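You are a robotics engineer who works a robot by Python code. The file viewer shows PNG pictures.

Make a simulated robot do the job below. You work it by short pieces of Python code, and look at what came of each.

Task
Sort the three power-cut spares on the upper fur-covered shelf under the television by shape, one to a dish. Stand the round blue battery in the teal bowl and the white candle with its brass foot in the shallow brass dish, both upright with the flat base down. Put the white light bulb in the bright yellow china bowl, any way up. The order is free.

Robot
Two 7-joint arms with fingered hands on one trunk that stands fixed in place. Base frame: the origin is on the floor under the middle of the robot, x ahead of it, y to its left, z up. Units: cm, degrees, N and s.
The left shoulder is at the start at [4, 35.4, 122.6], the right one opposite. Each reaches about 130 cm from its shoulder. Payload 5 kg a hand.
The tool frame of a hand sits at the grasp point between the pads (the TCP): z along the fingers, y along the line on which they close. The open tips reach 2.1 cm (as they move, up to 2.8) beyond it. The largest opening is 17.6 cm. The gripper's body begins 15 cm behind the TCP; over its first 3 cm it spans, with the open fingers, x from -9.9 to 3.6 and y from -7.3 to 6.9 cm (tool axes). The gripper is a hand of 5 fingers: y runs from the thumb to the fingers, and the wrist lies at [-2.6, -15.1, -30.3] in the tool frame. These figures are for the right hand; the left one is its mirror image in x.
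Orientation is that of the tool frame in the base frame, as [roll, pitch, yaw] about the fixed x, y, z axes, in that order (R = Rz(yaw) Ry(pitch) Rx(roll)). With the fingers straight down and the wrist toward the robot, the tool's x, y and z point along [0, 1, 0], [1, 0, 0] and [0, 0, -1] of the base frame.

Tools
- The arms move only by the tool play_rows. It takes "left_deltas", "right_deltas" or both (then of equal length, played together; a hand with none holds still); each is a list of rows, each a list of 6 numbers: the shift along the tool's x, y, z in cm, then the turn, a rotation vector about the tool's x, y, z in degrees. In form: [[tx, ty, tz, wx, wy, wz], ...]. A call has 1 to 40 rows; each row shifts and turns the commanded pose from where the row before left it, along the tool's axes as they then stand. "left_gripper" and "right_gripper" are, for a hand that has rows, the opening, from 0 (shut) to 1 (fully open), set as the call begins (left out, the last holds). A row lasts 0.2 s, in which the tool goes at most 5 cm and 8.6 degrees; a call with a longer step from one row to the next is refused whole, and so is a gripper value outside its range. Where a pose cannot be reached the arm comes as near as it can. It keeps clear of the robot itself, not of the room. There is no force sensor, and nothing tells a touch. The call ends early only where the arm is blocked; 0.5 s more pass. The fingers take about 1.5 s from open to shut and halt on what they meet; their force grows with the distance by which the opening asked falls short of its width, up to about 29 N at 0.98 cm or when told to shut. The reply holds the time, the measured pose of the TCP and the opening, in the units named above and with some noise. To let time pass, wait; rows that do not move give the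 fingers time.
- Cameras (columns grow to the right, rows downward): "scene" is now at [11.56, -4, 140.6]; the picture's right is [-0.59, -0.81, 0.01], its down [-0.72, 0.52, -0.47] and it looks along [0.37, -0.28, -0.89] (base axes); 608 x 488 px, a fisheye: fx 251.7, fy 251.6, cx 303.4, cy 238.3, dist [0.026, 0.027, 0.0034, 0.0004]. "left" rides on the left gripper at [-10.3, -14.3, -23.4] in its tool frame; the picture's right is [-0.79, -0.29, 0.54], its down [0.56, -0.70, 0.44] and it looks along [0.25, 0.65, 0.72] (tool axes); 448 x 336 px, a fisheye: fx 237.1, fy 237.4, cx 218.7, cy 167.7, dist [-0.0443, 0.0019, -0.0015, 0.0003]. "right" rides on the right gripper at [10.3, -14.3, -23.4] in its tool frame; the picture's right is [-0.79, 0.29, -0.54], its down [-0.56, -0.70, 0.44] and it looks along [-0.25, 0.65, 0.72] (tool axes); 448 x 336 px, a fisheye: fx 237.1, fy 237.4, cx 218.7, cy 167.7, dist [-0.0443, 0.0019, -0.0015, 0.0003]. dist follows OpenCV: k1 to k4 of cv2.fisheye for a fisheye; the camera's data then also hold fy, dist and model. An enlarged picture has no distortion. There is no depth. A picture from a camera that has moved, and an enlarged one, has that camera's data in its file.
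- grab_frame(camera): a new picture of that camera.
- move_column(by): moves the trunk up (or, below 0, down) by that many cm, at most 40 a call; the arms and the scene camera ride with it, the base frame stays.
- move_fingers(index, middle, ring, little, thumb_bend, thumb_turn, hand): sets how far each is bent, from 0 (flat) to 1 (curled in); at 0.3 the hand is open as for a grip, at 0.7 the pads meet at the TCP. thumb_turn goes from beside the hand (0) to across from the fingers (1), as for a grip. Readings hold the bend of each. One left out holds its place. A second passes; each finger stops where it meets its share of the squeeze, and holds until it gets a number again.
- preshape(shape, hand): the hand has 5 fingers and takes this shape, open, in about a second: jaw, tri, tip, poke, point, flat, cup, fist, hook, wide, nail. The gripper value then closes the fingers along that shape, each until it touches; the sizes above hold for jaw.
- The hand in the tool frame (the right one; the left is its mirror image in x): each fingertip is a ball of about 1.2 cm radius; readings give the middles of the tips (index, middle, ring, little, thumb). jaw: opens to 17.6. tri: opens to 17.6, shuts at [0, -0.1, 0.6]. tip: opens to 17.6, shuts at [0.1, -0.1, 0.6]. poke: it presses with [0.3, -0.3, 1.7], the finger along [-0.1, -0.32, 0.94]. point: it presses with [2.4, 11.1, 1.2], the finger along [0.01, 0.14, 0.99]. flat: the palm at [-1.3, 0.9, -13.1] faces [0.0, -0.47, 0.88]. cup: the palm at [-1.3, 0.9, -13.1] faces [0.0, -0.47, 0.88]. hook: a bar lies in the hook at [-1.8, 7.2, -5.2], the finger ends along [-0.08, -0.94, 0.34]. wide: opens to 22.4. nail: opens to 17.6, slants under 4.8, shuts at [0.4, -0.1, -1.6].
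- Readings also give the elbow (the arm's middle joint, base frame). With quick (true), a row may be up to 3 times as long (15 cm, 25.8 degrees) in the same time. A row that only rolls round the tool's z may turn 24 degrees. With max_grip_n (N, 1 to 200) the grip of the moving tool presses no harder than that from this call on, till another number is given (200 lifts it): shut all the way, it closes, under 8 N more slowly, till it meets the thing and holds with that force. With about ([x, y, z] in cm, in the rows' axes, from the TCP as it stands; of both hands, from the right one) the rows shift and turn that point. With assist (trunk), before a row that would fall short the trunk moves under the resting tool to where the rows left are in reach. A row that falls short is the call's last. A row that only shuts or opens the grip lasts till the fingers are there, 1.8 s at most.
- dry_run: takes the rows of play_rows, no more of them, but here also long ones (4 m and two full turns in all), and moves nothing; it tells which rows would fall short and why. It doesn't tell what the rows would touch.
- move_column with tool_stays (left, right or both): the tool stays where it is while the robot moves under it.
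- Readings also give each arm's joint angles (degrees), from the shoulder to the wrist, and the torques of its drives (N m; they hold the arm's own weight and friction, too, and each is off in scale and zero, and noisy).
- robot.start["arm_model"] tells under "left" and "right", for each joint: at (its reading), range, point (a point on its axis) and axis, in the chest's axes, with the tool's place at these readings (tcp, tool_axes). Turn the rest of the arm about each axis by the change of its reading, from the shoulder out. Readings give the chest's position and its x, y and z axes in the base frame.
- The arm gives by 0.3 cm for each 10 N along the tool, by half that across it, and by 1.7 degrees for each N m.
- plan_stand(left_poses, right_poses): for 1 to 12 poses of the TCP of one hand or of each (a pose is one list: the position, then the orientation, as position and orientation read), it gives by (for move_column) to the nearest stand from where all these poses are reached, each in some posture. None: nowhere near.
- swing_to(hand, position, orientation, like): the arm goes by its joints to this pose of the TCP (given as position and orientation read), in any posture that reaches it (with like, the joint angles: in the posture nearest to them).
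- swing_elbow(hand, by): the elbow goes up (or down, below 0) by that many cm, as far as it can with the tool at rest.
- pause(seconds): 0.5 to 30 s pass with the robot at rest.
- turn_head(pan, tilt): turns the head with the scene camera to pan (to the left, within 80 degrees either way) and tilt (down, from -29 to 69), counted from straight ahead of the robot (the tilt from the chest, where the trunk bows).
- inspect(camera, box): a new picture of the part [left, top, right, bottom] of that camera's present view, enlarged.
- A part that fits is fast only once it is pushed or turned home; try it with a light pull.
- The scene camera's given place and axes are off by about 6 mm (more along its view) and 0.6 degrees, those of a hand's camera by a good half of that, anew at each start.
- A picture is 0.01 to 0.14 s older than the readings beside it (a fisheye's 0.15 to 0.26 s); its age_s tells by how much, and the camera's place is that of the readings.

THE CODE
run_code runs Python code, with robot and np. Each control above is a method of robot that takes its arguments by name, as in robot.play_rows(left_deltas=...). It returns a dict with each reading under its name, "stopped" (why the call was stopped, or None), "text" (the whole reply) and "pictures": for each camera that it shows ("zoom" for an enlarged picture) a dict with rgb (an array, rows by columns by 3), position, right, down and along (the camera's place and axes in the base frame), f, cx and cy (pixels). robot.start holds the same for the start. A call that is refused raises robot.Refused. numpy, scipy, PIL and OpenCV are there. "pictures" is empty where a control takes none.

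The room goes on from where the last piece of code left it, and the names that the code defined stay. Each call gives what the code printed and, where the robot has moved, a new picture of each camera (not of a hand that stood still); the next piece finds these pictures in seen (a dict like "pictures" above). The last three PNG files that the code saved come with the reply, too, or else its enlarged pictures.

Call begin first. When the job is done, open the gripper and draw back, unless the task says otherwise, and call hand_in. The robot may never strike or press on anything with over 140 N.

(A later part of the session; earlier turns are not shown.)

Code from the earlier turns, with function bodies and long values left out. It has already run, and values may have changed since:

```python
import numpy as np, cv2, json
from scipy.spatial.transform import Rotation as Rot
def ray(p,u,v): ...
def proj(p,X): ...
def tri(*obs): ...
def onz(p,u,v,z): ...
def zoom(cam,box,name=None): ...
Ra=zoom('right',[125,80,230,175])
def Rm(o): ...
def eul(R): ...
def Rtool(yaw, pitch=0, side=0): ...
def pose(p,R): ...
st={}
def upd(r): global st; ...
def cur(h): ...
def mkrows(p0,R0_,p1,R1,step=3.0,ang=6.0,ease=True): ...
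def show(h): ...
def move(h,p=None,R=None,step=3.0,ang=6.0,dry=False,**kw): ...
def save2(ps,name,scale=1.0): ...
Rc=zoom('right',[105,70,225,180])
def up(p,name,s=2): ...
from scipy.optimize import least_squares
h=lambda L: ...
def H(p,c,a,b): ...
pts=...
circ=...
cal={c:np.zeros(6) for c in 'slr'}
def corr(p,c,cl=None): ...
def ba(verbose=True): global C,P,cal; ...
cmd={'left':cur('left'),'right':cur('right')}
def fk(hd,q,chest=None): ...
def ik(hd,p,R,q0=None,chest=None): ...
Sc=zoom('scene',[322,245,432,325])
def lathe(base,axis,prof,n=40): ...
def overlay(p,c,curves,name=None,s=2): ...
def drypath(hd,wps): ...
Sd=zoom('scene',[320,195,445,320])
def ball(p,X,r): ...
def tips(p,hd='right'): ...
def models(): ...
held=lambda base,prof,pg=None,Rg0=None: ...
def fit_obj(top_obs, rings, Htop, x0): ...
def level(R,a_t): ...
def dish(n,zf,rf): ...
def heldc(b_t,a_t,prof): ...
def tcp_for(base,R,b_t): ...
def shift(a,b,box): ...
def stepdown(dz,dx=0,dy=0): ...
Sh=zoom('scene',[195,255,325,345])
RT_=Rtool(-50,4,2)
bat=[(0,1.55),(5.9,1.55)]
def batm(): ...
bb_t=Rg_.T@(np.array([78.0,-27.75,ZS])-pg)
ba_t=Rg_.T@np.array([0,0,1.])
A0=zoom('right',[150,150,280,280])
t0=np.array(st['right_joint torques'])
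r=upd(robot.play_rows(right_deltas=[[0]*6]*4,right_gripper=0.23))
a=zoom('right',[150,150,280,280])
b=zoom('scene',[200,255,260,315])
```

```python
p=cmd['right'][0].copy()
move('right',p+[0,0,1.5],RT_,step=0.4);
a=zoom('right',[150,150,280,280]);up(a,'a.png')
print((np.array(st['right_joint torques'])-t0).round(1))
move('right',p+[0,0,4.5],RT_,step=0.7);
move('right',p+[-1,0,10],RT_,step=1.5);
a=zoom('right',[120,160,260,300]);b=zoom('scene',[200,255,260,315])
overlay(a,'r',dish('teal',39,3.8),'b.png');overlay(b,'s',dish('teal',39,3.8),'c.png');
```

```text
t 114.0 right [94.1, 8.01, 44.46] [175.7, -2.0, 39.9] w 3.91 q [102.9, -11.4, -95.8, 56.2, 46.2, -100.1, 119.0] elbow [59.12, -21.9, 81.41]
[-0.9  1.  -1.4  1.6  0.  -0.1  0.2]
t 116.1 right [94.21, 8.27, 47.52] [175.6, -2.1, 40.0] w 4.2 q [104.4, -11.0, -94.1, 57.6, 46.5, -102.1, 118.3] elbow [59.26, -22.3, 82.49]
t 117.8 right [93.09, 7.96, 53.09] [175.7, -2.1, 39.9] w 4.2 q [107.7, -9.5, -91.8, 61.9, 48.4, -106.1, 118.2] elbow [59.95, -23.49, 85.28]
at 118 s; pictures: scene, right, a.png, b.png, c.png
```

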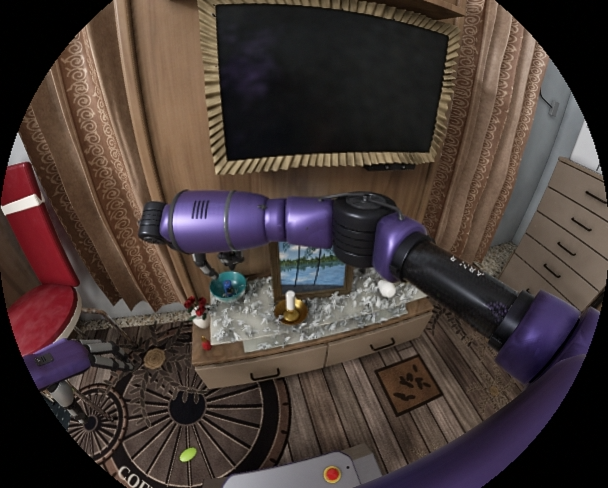

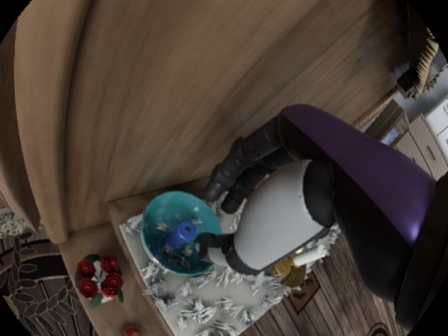

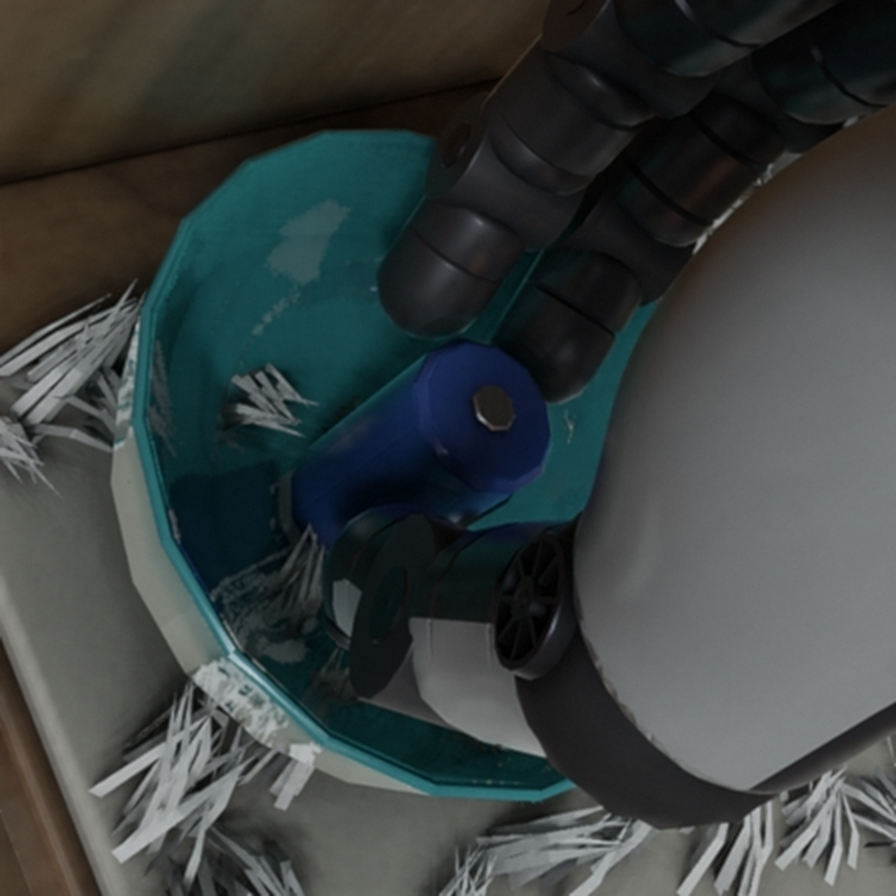

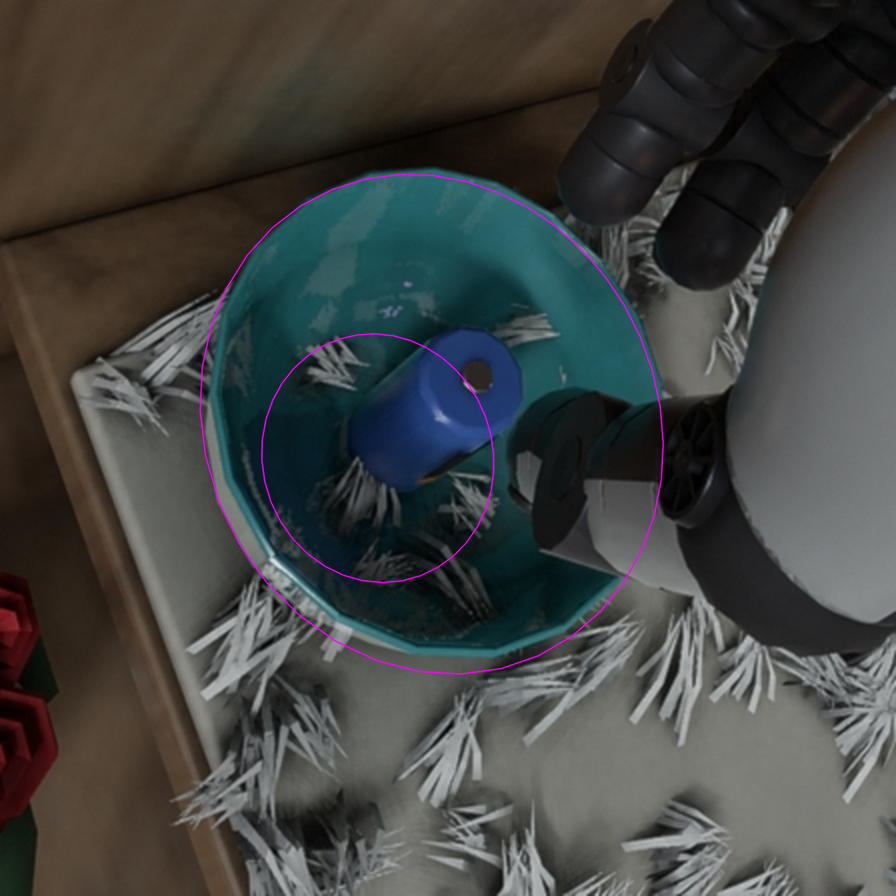

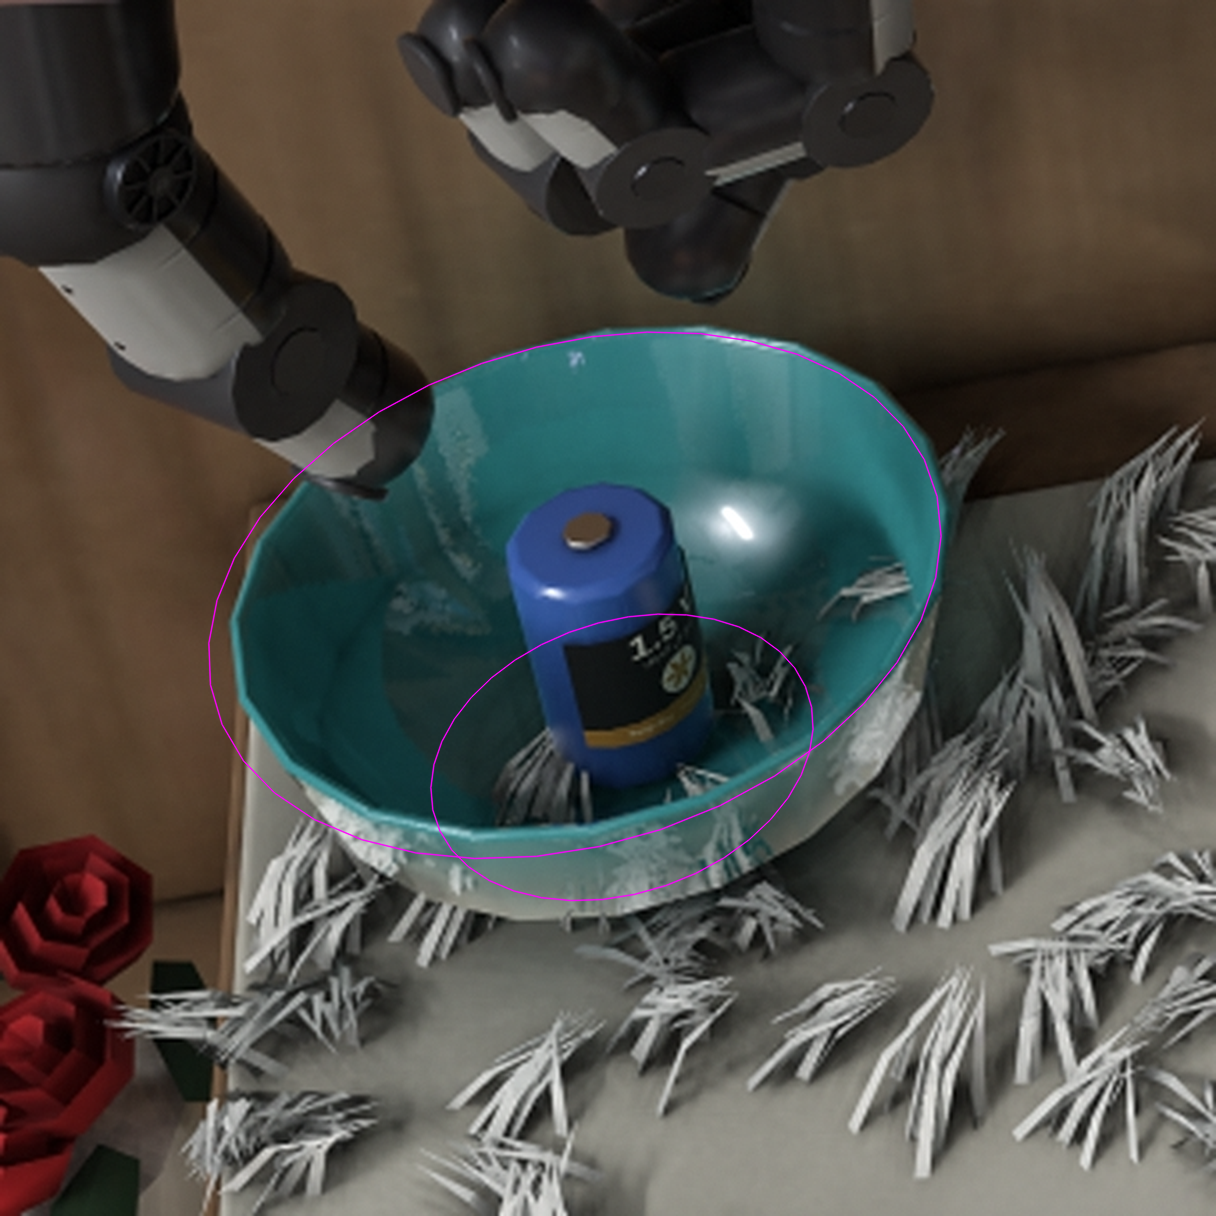

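```python
move('right',(80,9,58),RT_,step=2.5);
move('right',(68,2,60),Rtool(-40),step=2.5);
R90=Rtool(90,0,-10)
drypath('right',[((68,-50,56),Rtool(-30)),((70,-52,54),Rtool(30)),((72,-52,52),R90),((79,-50,50),R90),((79,-50,42),R90),((79,-50,48),R90),((76,-50,52),R90),((76,-50,52),Rtool(20,0,-10)),((76,-50,52),Rtool(-45,0,-10)),((80.5,-43.5,42),Rtool(-45,0,-10))])
move('right',(68,-50,56),Rtool(-30),step=3);
```

```text
t 120.1 right [79.91, 9.02, 57.88] [175.6, -2.3, 39.9] w 4.21 q [113.0, -6.6, -93.5, 83.3, 59.7, -116.2, 134.5] elbow [60.73, -25.98, 89.95]
t 122.4 right [68.08, 1.92, 59.78] [179.7, 0.0, 49.7] w 4.21 q [129.5, 2.7, -103.4, 109.5, 79.3, -103.7, 144.2] elbow [60.08, -34.3, 102.92]
every row is in reach
right fingertips at the last pose, as now bent (base frame): [[83.8, -45.0, 41.1], [81.7, -47.0, 41.7], [77.8, -44.6, 52.4], [76.4, -45.7, 53.8], [78.1, -41.2, 41.5]]
t 127.1 right [68.17, -49.95, 56.01] [179.7, -0.1, 60.1] w 4.22 q [138.6, 74.1, -123.6, 137.4, 49.9, -81.9, 98.0] elbow [27.38, -82.47, 95.35]
at 127 s; pictures: scene, right
```

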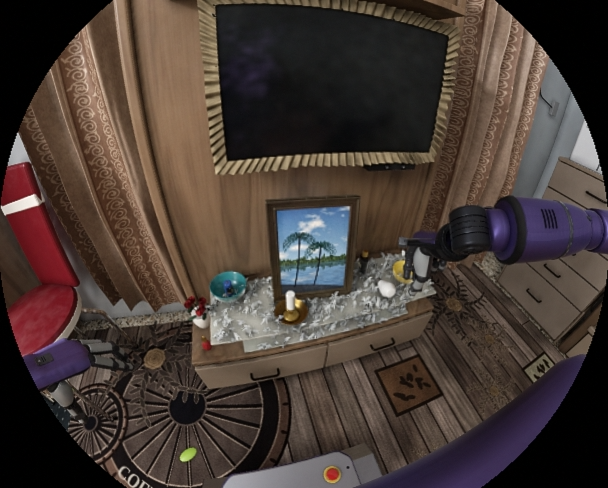

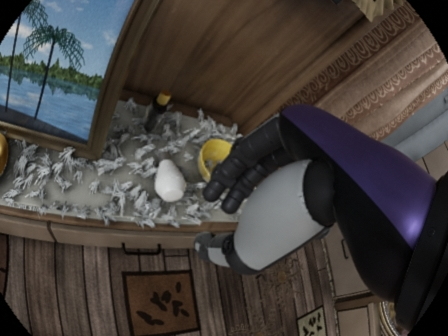

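```python
B1=zoom('right',[125,85,245,215])
for i in range(5):
    upd(robot.pause(seconds=0.5));B2=zoom('right',[125,85,245,215]);print(shift(B1['rgb'],B2['rgb'],(110,260,230,400)))
Sk=zoom('scene',[350,245,420,315])
up(B2,'a.png');up(Sk,'b.png')
```

```text
(-2.0, 0.8, 1.0)
(-2.2, 0.7, 1.0)
(-2.2, 0.9, 1.0)
(-2.1, 0.9, 1.0)
(-2.1, 0.9, 1.0)
at 130 s; pictures: scene, a.png, b.png
```

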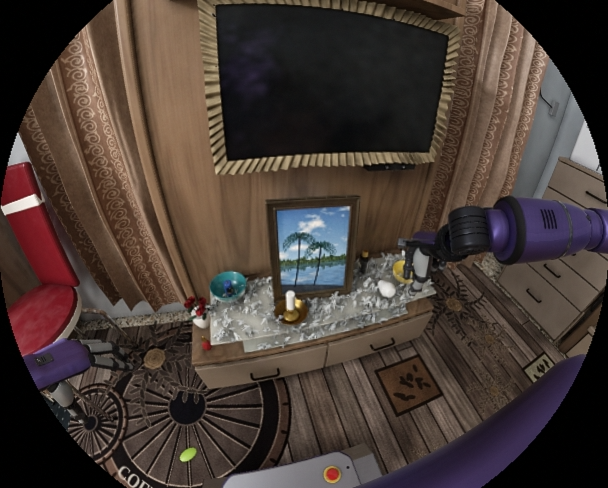

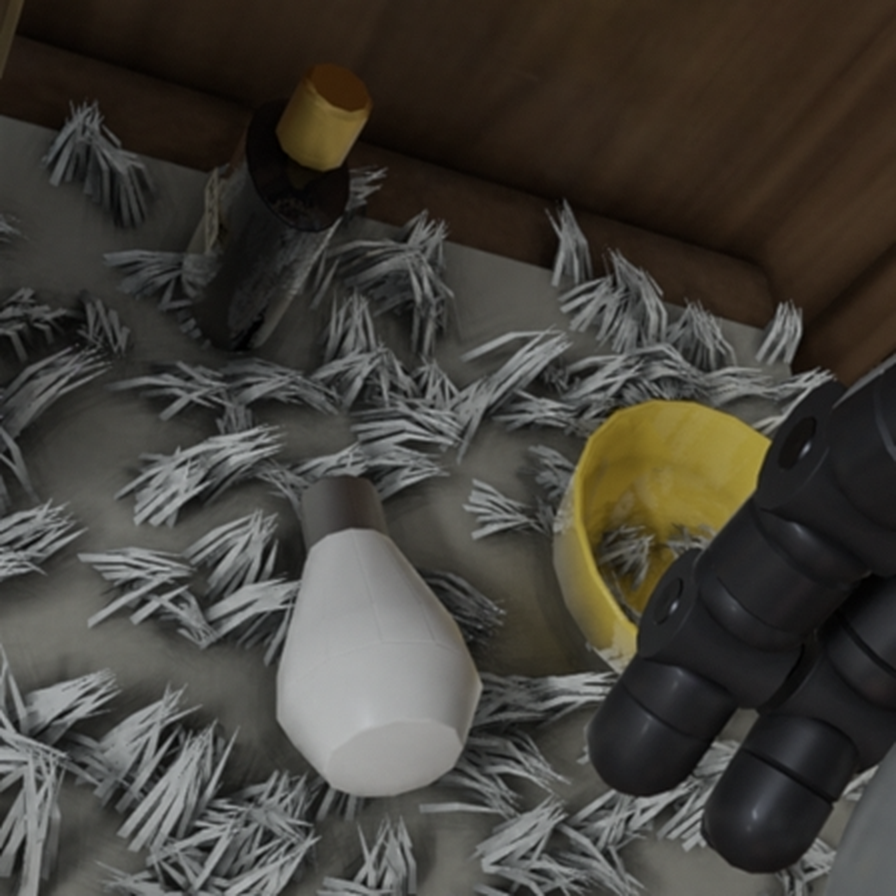

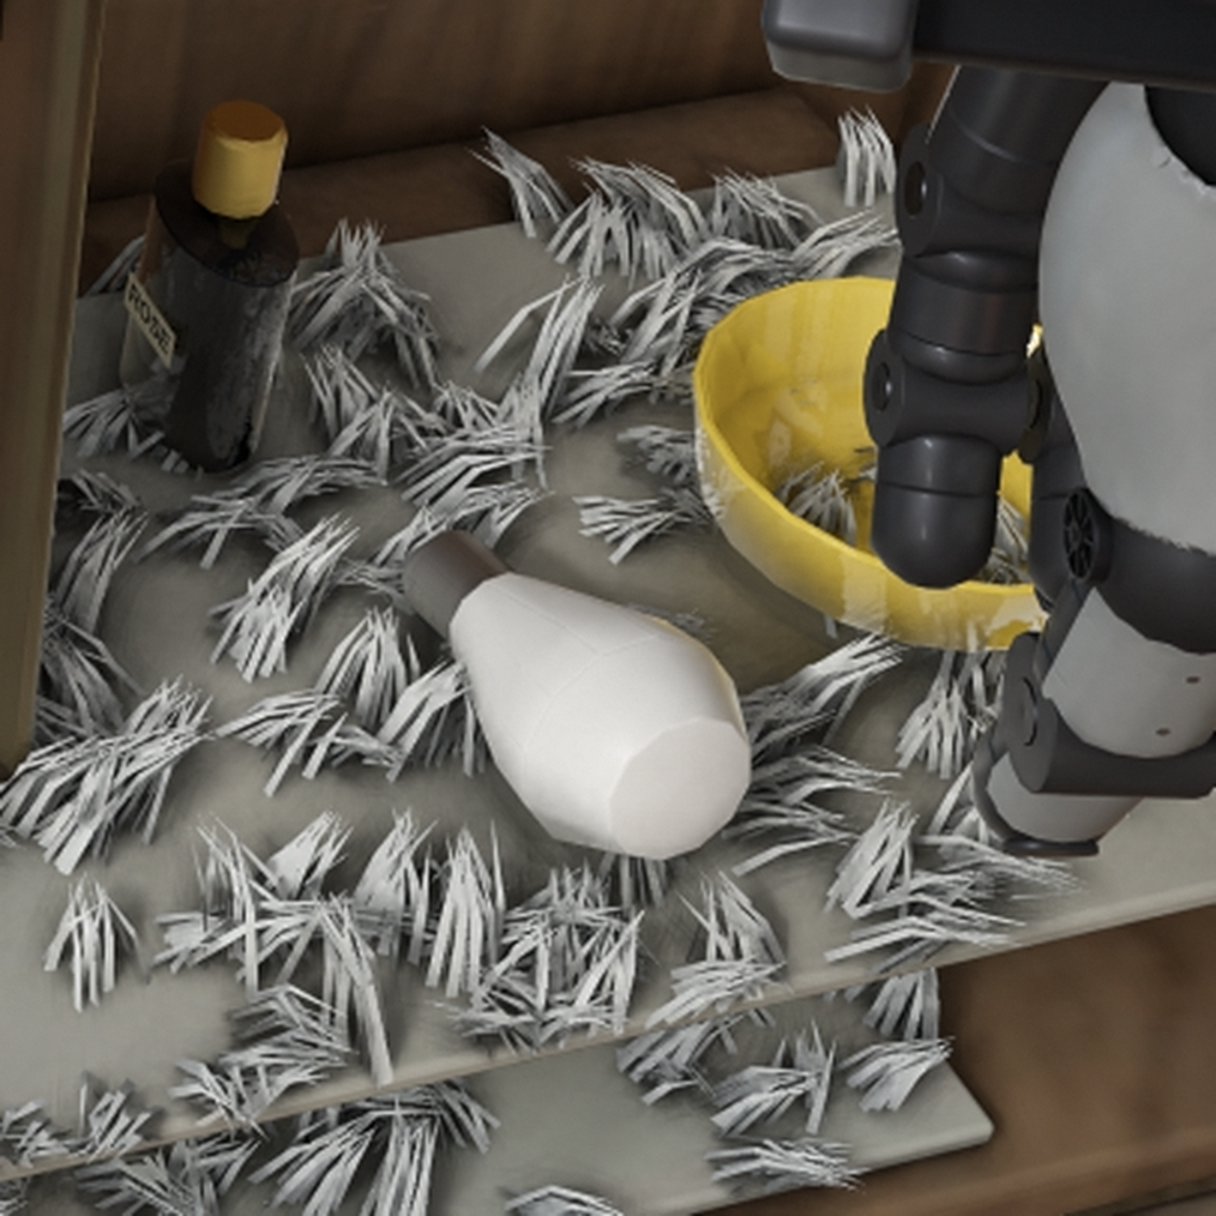

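```python
print('bottle top',tri((corr(B2,'r'),169,44),(corr(Sk,'s'),122,61)))
print('bulb end',tri((corr(B2,'r'),196,378),(corr(Sk,'s'),340,394)))
r=upd(robot.swing_elbow(hand='right',by=-18));show('right')
drypath('right',[((70,-52,54),Rtool(30)),((72,-52,52),R90),((79,-50,50),R90),((79,-50,42),R90),((79,-50,48),R90),((76,-50,52),R90),((76,-50,52),Rtool(20,0,-10)),((76,-50,52),Rtool(-45,0,-10)),((80.5,-43.5,42),Rtool(-45,0,-10))])
move('right',(70,-52,54),Rtool(30),step=3,ang=6);
move('right',(73,-52,52),R90,step=3,ang=6,right_gripper=0.48);
```

```text
bottle top (array([ 95.2 , -47.27,  48.39]), [0.17, 0.17])
bulb end (array([ 76.91, -50.87,  41.21]), [0.03, 0.03])
t 134.0 right [68.08, -49.93, 56.07] [179.6, -0.1, 60.1] w 4.22 q [67.3, 71.6, -44.9, 137.5, 43.4, -97.6, 83.6] elbow [26.19, -82.03, 78.8]
every row is in reach
right fingertips at the last pose, as now bent (base frame): [[83.8, -45.0, 41.1], [81.8, -47.0, 41.8], [77.8, -44.6, 52.4], [76.4, -45.7, 53.8], [78.1, -41.3, 41.6]]
t 137.0 right [70.19, -51.75, 54.18] [179.8, 0.4, 120.3] w 4.22 q [61.5, 86.2, -43.6, 122.5, 80.3, -50.0, 6.4] elbow [17.35, -84.89, 87.0]
t 140.3 right [72.99, -52.01, 52.1] [-179.8, 10.2, -179.7] w 8.31 q [66.0, 72.3, -41.4, 102.5, 108.9, -72.6, -73.3] elbow [25.46, -82.17, 79.03]
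at 140 s; pictures: scene, right
```

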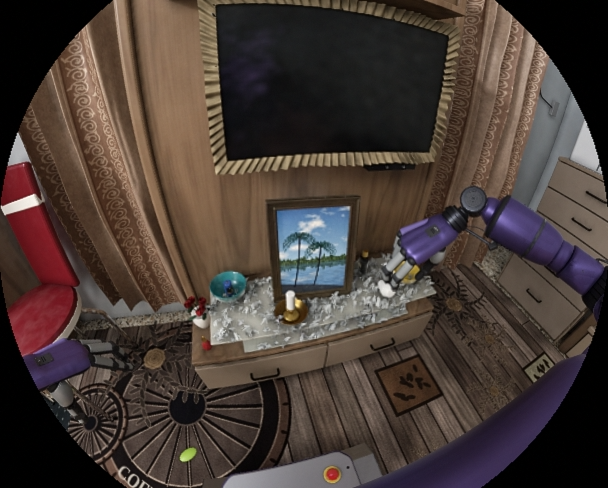

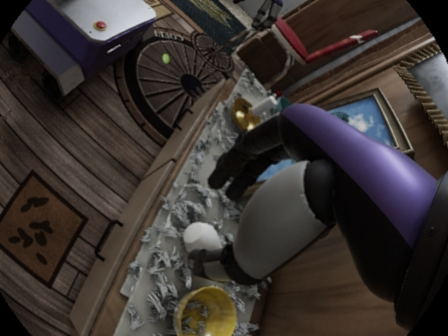

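```python
B3=zoom('right',[160,195,260,295]);Sl=zoom('scene',[350,225,450,325])
bulb=[(0,1.8),(2.2,3),(4.2,2.7),(8,1.4),(10.3,1.25)]
cs=lathe([76.8,-50.6,41.5],[10,0.9,-1.9],bulb)
overlay(B3,'r',cs+dish('yellow',39,3.2),'a.png');overlay(Sl,'s',cs+tips(Sl),'b.png');overlay(B2,'r',cs+dish('yellow',39,3.2),'c.png');
```

```text
at 140 s; pictures: a.png, b.png, c.png
```

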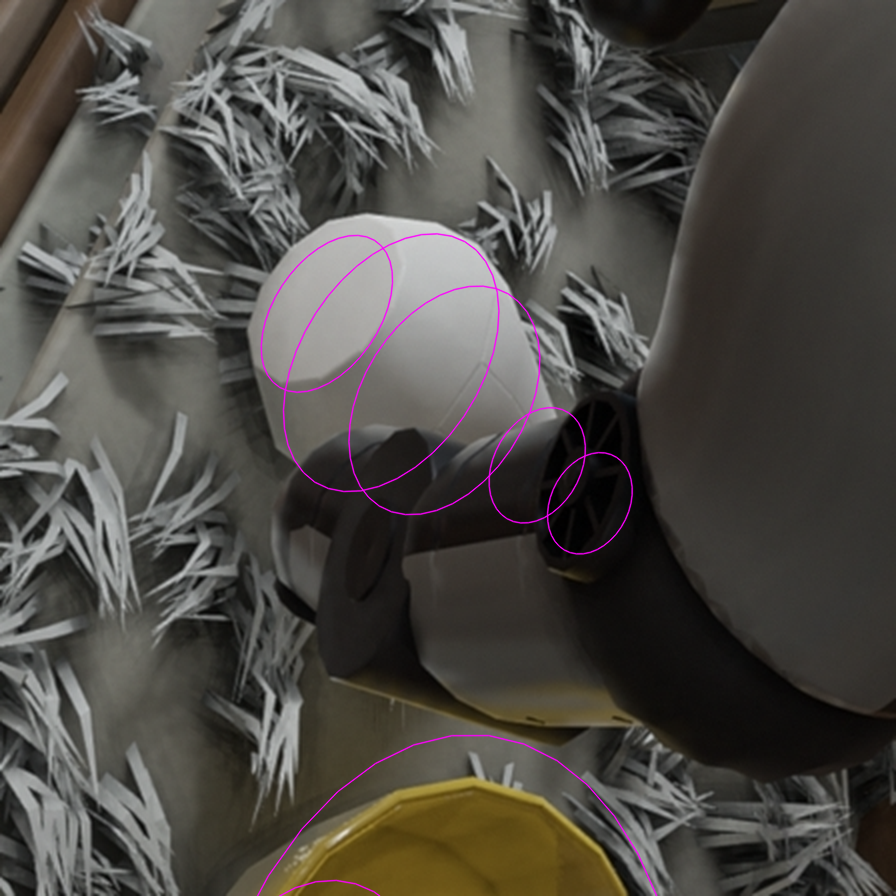

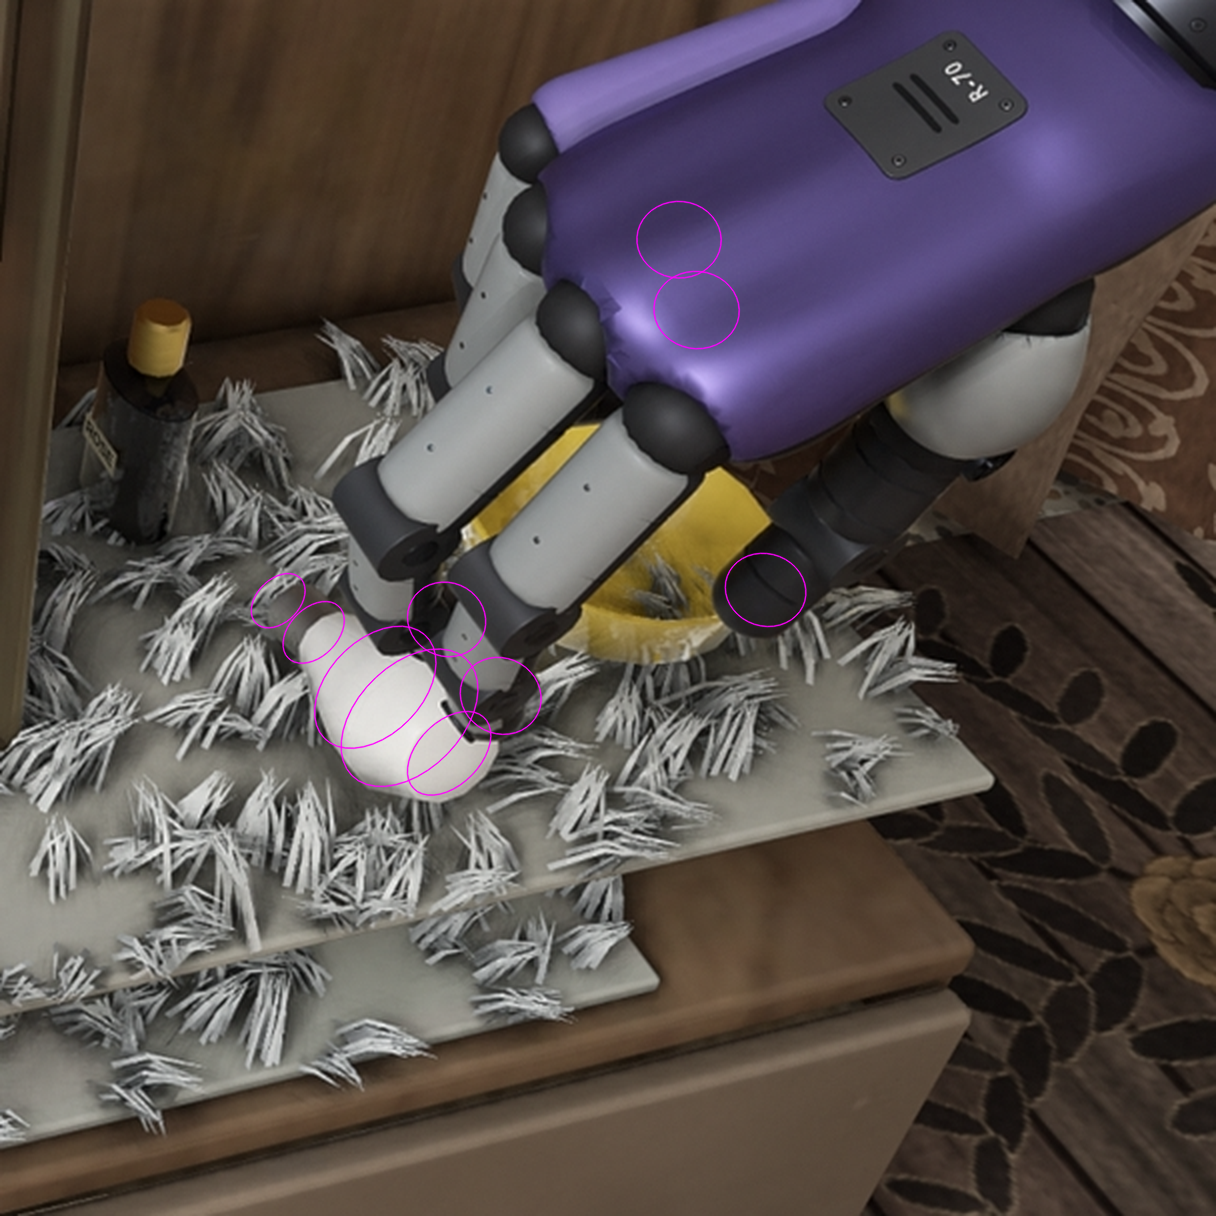

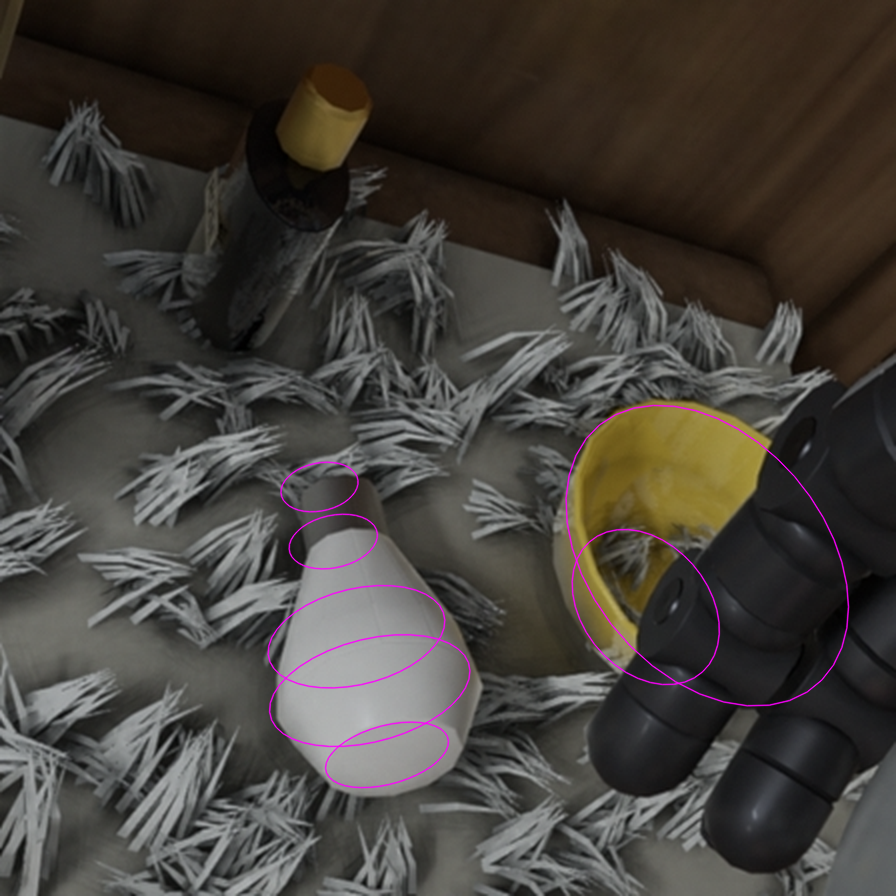

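```python
B4=zoom('right',[110,226,260,336]);B5=zoom('right',[190,55,300,165])
up(B4,'a.png');up(B5,'b.png');up(B3,'c.png')
```

```text
at 140 s; pictures: a.png, b.png, c.png
```

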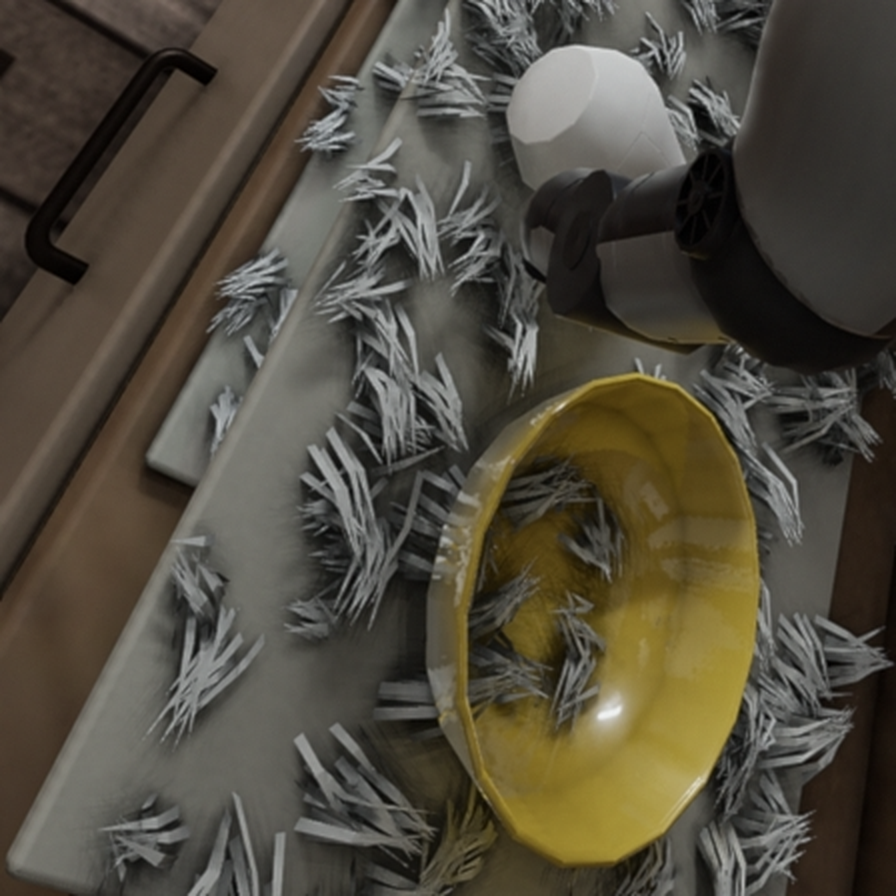

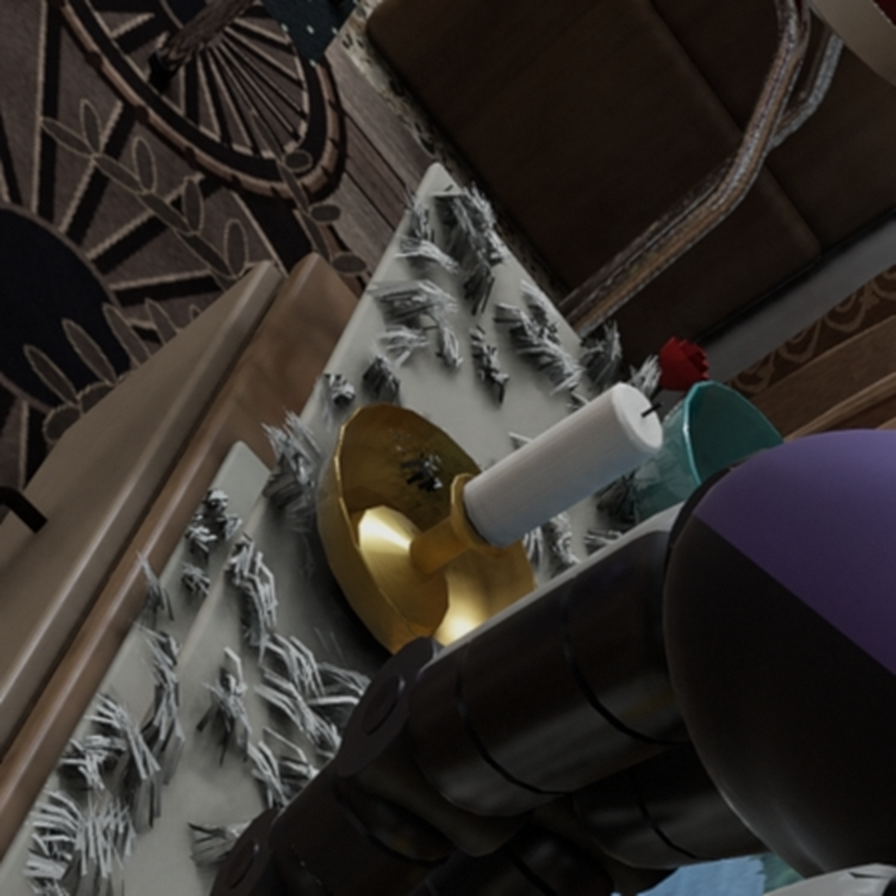

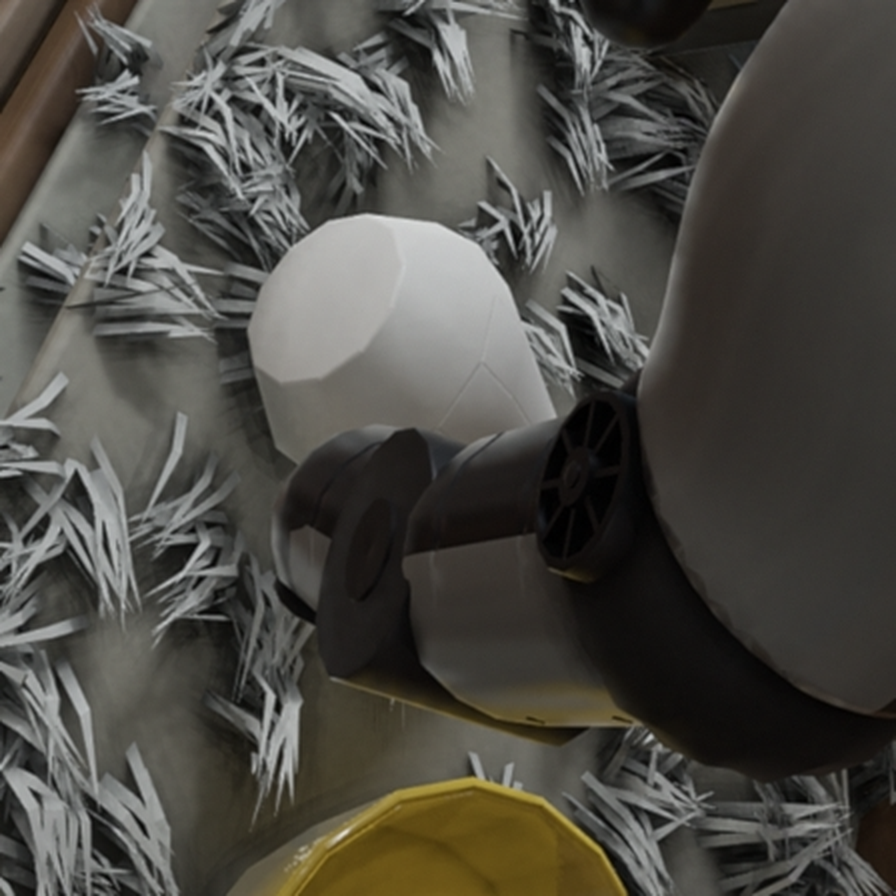

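```python
pts['lowFR']+=[H(B4,'r',147,460),H(Sl,'s',658,985),H(Sk,'s',991,1133)]
pts['shelfFR']=[H(B4,'r',9,868),H(Sl,'s',992,781),H(Sd,'s',1086,926)]
pts['shelfFL']+=[H(B5,'r',437,163)];pts['lowFL']+=[H(B5,'r',240,441)]
pts['bulb2']=[H(B3,'r',326,299),H(B2,'r',394,757),H(Sk,'s',680,788)]
pts['bottle']=[H(B2,'r',339,88),H(Sk,'s',244,122),H(Sl,'s',162,316),H(Sc,'s',432,228),H(Rc,'r',900,270)][:4]+[(Ra,'r',408,143)]
pts['candle2']=[H(B5,'r',641,415),H(Sh,'s',911,511)]
circ['yellow']+=[(B4,'r',h([(637,373),(685,385),(725,430),(750,500),(760,580),(752,670),(722,760),(672,830),(615,863),(560,866),(510,838),(473,785),(455,710),(455,630),(470,540),(505,465),(555,405),(595,380)])),
  (B2,'r',h([(660,401),(620,408),(590,437),(574,480),(575,530),(595,585),(700,406),(750,428)])),
  (Sk,'s',h([(695,375),(712,328),(760,294),(830,278),(700,420),(740,490),(800,545),(870,580)]))]
def ba2():
    global cal,P,vadj
    pn=list(pts);cn=list(circ);keys={}
    def key(p,c): return (c,)+tuple(np.round(p['position']/1.5).astype(int))
    views=[]
    def vid(p,c):
        for i,(cc,pp,aa) in enumerate(views):
            if cc==c and np.linalg.norm(pp-p['position'])<0.6 and np.linalg.norm(aa-p['along'])<0.02: return i
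        views.append((c,p['position'],p['along']));return len(views)-1
    for n in pn:
        for p,c,u,v in pts[n]: vid(p,c)
    for n in cn:
        for p,c,L in circ[n]: vid(p,c)
    def loc(p,u,v):
        o,d=ray(p,u,v);A=np.array([p['right'],p['down'],p['along']]);return A@d
    PO=[[(vid(p,c),'slr'.index(c),np.array(p['position']),np.array([p['right'],p['down'],p['along']]).T,loc(p,u,v)) for p,c,u,v in pts[n]] for n in pn]
    CO=[[(vid(p,c),'slr'.index(c),np.array(p['position']),np.array([p['right'],p['down'],p['along']]).T,np.array([loc(p,u,v) for u,v in L])) for p,c,L in circ[n]] for n in cn]
    nv=len(views)
    x0=np.concatenate([cal['s'],cal['l'],cal['r'],np.zeros(6*nv)]+[tri(*[(corr(p,c),u,v) for p,c,u,v in pts[n]])[0] for n in pn]+[P[n] for n in cn])
    def f(x,det=False):
        cl=x[:18].reshape(3,6);va=x[18:18+6*nv].reshape(nv,6);res=[];dd={}
        for i,s in enumerate((1,.55,.55)): res+=list(cl[i,:3]/(np.array([.4,.4,.6])*s))+list(cl[i,3:]/(.45*s))
        res+=list((va/np.array([.1,.1,.1,.15,.15,.15])).ravel())
        tot=np.array([cl['slr'.index(v[0])]+va[i] for i,v in enumerate(views)]);RR=Rot.from_rotvec(np.radians(tot[:,3:])).as_matrix()
        k=18+6*nv
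        for n,O in zip(pn,PO):
            X=x[k:k+3];k+=3;e=[]
            for vi,ci,o,A,d in O:
                o=o+A@tot[vi,:3];d=A@RR[vi]@d;w=(X-o)-d*((X-o)@d);res+=list(w/0.1);e.append(round(float(np.linalg.norm(w)),2))
            dd[n]=(X.round(2),e)
        for n,O in zip(cn,CO):
            X=x[k:k+4];k+=4;e=[]
            for vi,ci,o,A,d in O:
                o=o+A@tot[vi,:3];d=d@(A@RR[vi]).T;Y=o+d*((X[2]-o[2])/d[:,2:3]);w=np.linalg.norm(Y[:,:2]-X[:2],axis=1)-X[3]
                res+=list(w/0.3);e.append(round(float(np.sqrt(np.mean(w**2))),2))
            dd[n]=(X.round(2),e)
        return (cl,dd) if det else np.array(res)
    s=least_squares(f,x0,loss='soft_l1',max_nfev=15);cl,dd=f(s.x,True)
    cal={c:cl[i] for i,c in enumerate('slr')};P={n:dd[n][0] for n in dd}
    for c in cal: print(c,cal[c].round(2))
    for n in dd: print(n,*dd[n])
ba2()
```

```text
s [ 0.05  0.15 -0.09 -0.13  0.29 -0.36]
l [-0.12 -0.07  0.24 -0.18  0.51  0.26]
r [-0.04 -0.01 -0.01  0.11 -0.02  0.04]
batt [ 77.91 -27.98  44.78] [0.1, 0.01, 0.08, 0.03, 0.01, 0.04, 0.02, 0.17, 0.02, 0.03, 0.2, 0.26]
candle [ 77.25 -37.96  50.32] [0.12, 0.03, 0.08, 0.06, 0.11, 0.16, 0.07, 0.21, 0.32]
fBRin [ 83.8  -33.78  42.69] [0.07, 0.03, 0.01, 0.12, 0.01, 0.06, 0.09, 0.21]
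fBLin [ 86.38 -11.37  42.61] [0.1, 0.04, 0.03, 0.2, 0.09]
palm1 [ 86.54 -16.14  44.92] [0.1, 0.04, 0.02, 0.05, 0.08]
palm2 [ 85.79 -22.96  44.93] [0.04, 0.03, 0.05, 0.05, 0.08]
shelfFL [72.95 15.49 38.58] [0.06, 0.02, 0.11, 0.08, 0.03]
lowFL [75.61  6.03 25.76] [0.04, 0.05, 0.16, 0.06, 0.08, 0.25, 0.06]
bulbend [ 76.55 -50.08  41.99] [0.18, 0.03, 0.03, 0.09, 0.1, 0.11, 0.54]
fTL [93.03 -9.21 77.07] [0.26, 0.01, 0.32]
fTR [ 90.09 -38.1   76.5 ] [0.21, 0.03, 0.76]
fBL [85.71 -8.18 39.76] [0.22, 0.07, 0.12]
fBR [ 81.35 -36.18  41.53] [0.27, 0.42, 0.04]
bulbneck [ 82.91 -49.25  43.19] [0.01, 0.07, 0.29, 0.16]
lowFR [ 75.75 -63.92  25.23] [0.17, 0.09, 0.09, 0.11, 0.06, 0.12, 0.05]
shelfFR [ 73.24 -72.6   37.61] [0.01, 0.19, 0.2]
bulb2 [ 76.43 -50.54  42.05] [0.05, 0.02, 0.03]
bottle [ 94.16 -46.84  49.21] [0.11, 0.03, 0.13, 0.22, 0.15]
candle2 [ 78.96 -12.84  50.67] [0.03, 0.03]
teal [93.96  8.03 44.17  7.01] [0.12, 0.17, 0.47, 0.14, 0.1, 0.11]
brass [ 78.76 -12.96  41.89   5.75] [0.12, 0.08, 0.13, 0.15]
yellow [ 84.97 -63.02  43.07   5.99] [0.1, 0.1, 0.25, 0.06, 0.11, 0.11, 0.11, 0.04, 0.38]
at 140 s; pictures: none, as the robot has not moved
```

```python
bulb=[(0,1.9),(2.0,3),(4.3,2.65),(7.7,1.45),(9.9,1.25)]
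bend_=np.array([76.45,-50.5,42.0]);bax=np.array([10,0.55,-2.15]);bax/=np.linalg.norm(bax)
cs=lathe(bend_,bax,bulb)
overlay(B3,'r',cs+dish('yellow',39,3.2),'a.png');overlay(Sk,'s',cs+dish('yellow',39,3.2),'b.png');overlay(B2,'r',cs+dish('yellow',39,3.2),'c.png');
```

```text
at 140 s; pictures: a.png, b.png, c.png
```

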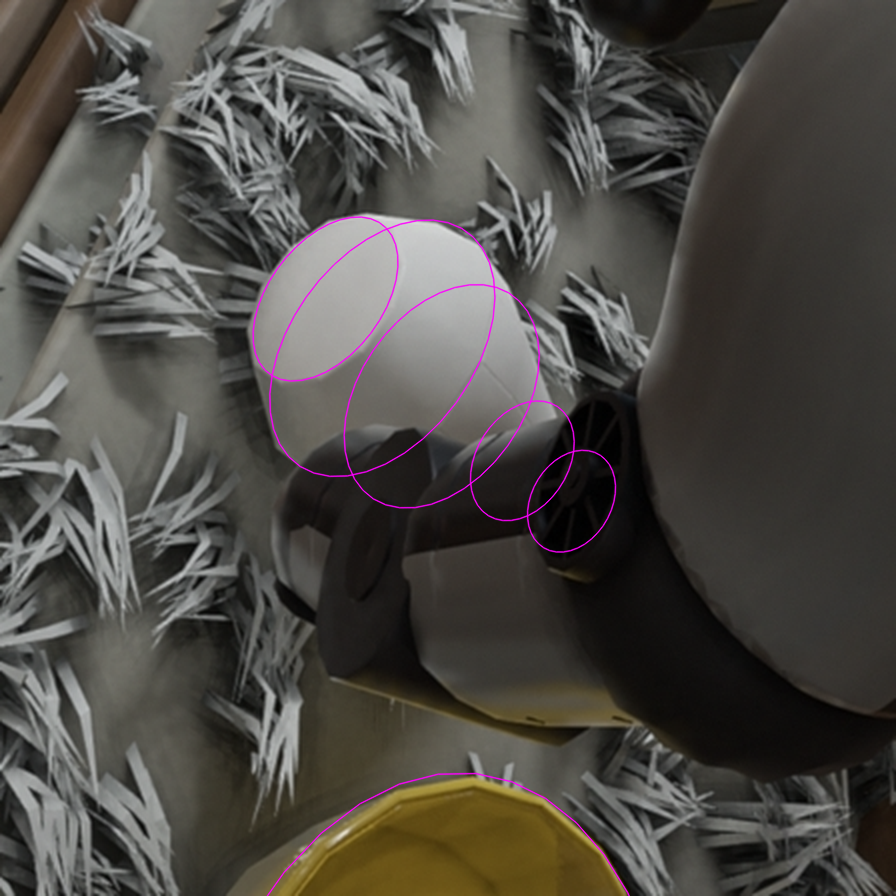

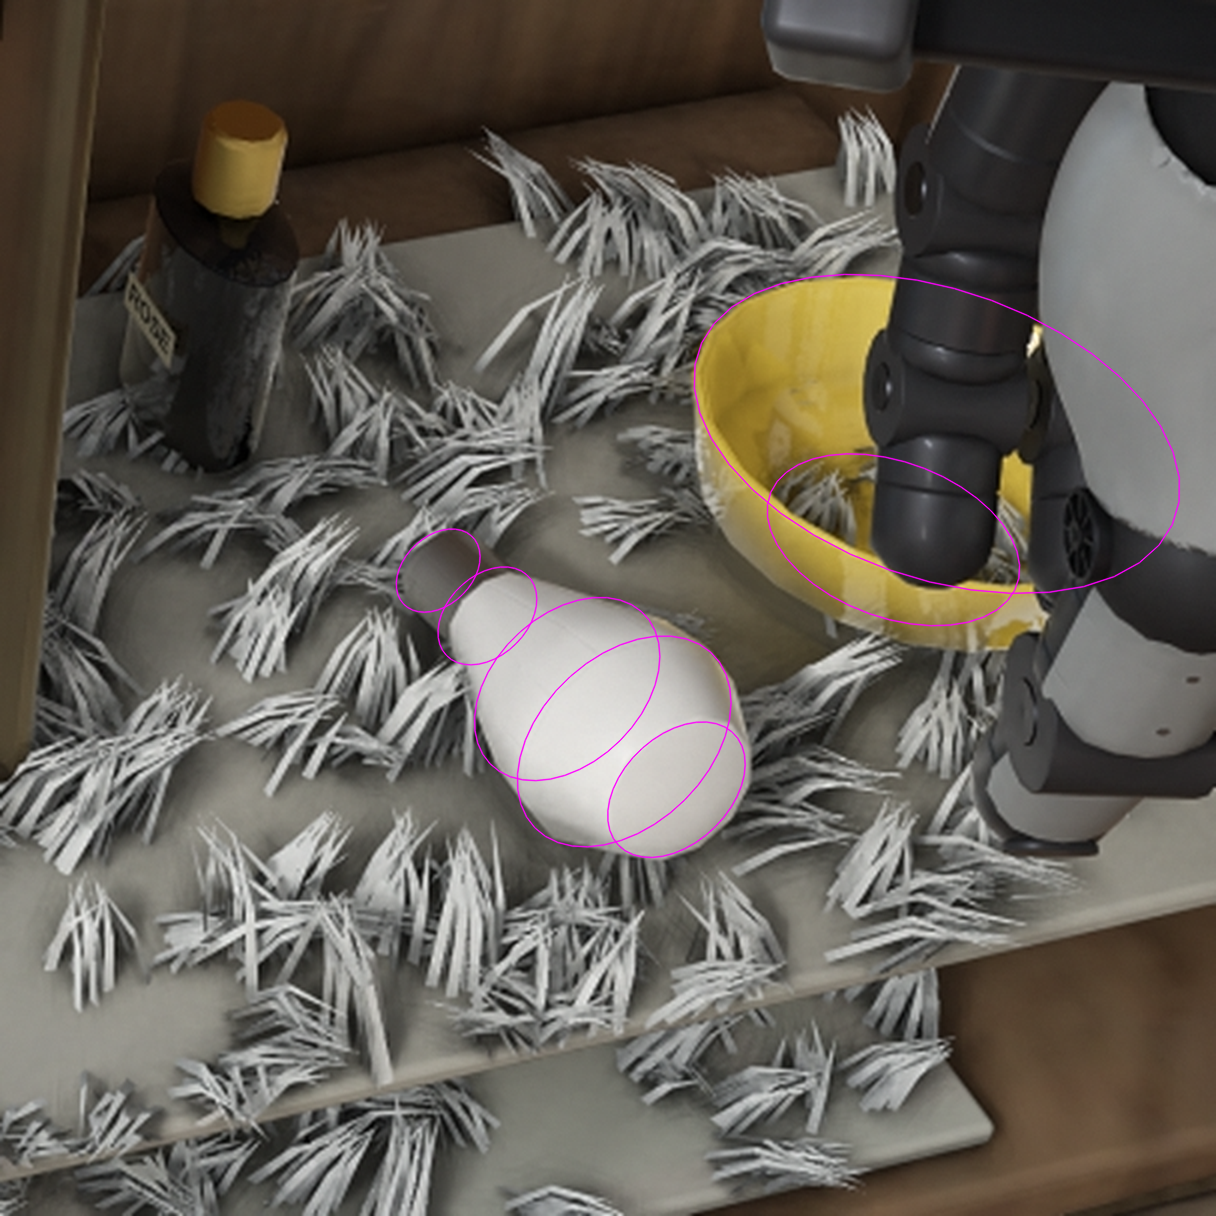

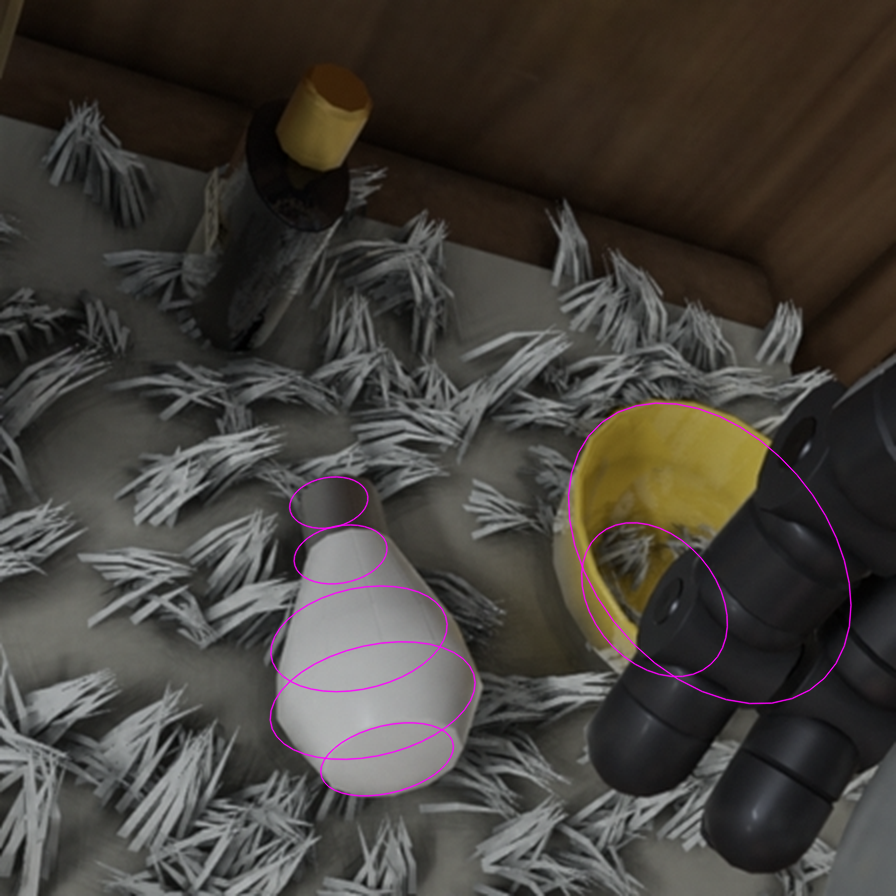

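```python
bulb=[(0,1.9),(2.1,3),(4.3,2.65),(7.7,1.45),(9.9,1.25)]
bend_=np.array([76.45,-50.55,42.0]);bax=np.array([10,0.35,-2.1]);bax/=np.linalg.norm(bax)
RG=Rtool(92,-4,-12)
g=bend_+bax*3.0
tG=g-RG@np.array([0,0,0.6])+np.array([0,0.1,0]);print(tG)
upd(robot.play_rows(right_deltas=[[0]*6]*2,right_gripper=0.42,max_grip_n=5))
move('right',tG+[0,0,8],RG,step=1.5,ang=3);
move('right',tG+[0,0,3.5],RG,step=1.2);
print(st['right_fingertips'])
cs=lathe(bend_,bax,bulb)
B3=zoom('right',[150,150,290,290]);Sl=zoom('scene',[345,235,435,325])
overlay(B3,'r',cs+tips(B3)+dish('yellow',39,3.2),'a.png');overlay(Sl,'s',cs+tips(Sl),'b.png');
```

```text
[ 79.25841167 -50.30981623  41.9692686 ]
t 143.5 right [79.33, -50.19, 49.99] [-176.0, 12.0, -177.8] w 7.41 q [71.6, 63.8, -44.8, 96.5, 100.4, -75.6, -72.8] elbow [31.47, -79.22, 75.82]
t 145.4 right [79.41, -50.39, 45.63] [-175.9, 12.1, -177.7] w 7.41 q [68.4, 63.0, -45.2, 95.3, 99.0, -72.7, -75.2] elbow [31.38, -78.5, 74.1]
[[1.49, 4.87, 0.67], [-1.48, 4.93, 0.61], [-4.31, -1.25, -9.7], [-6.28, -1.45, -10.82], [-0.04, -5.07, 0.48]]
at 145 s; pictures: scene, right, a.png, b.png
```

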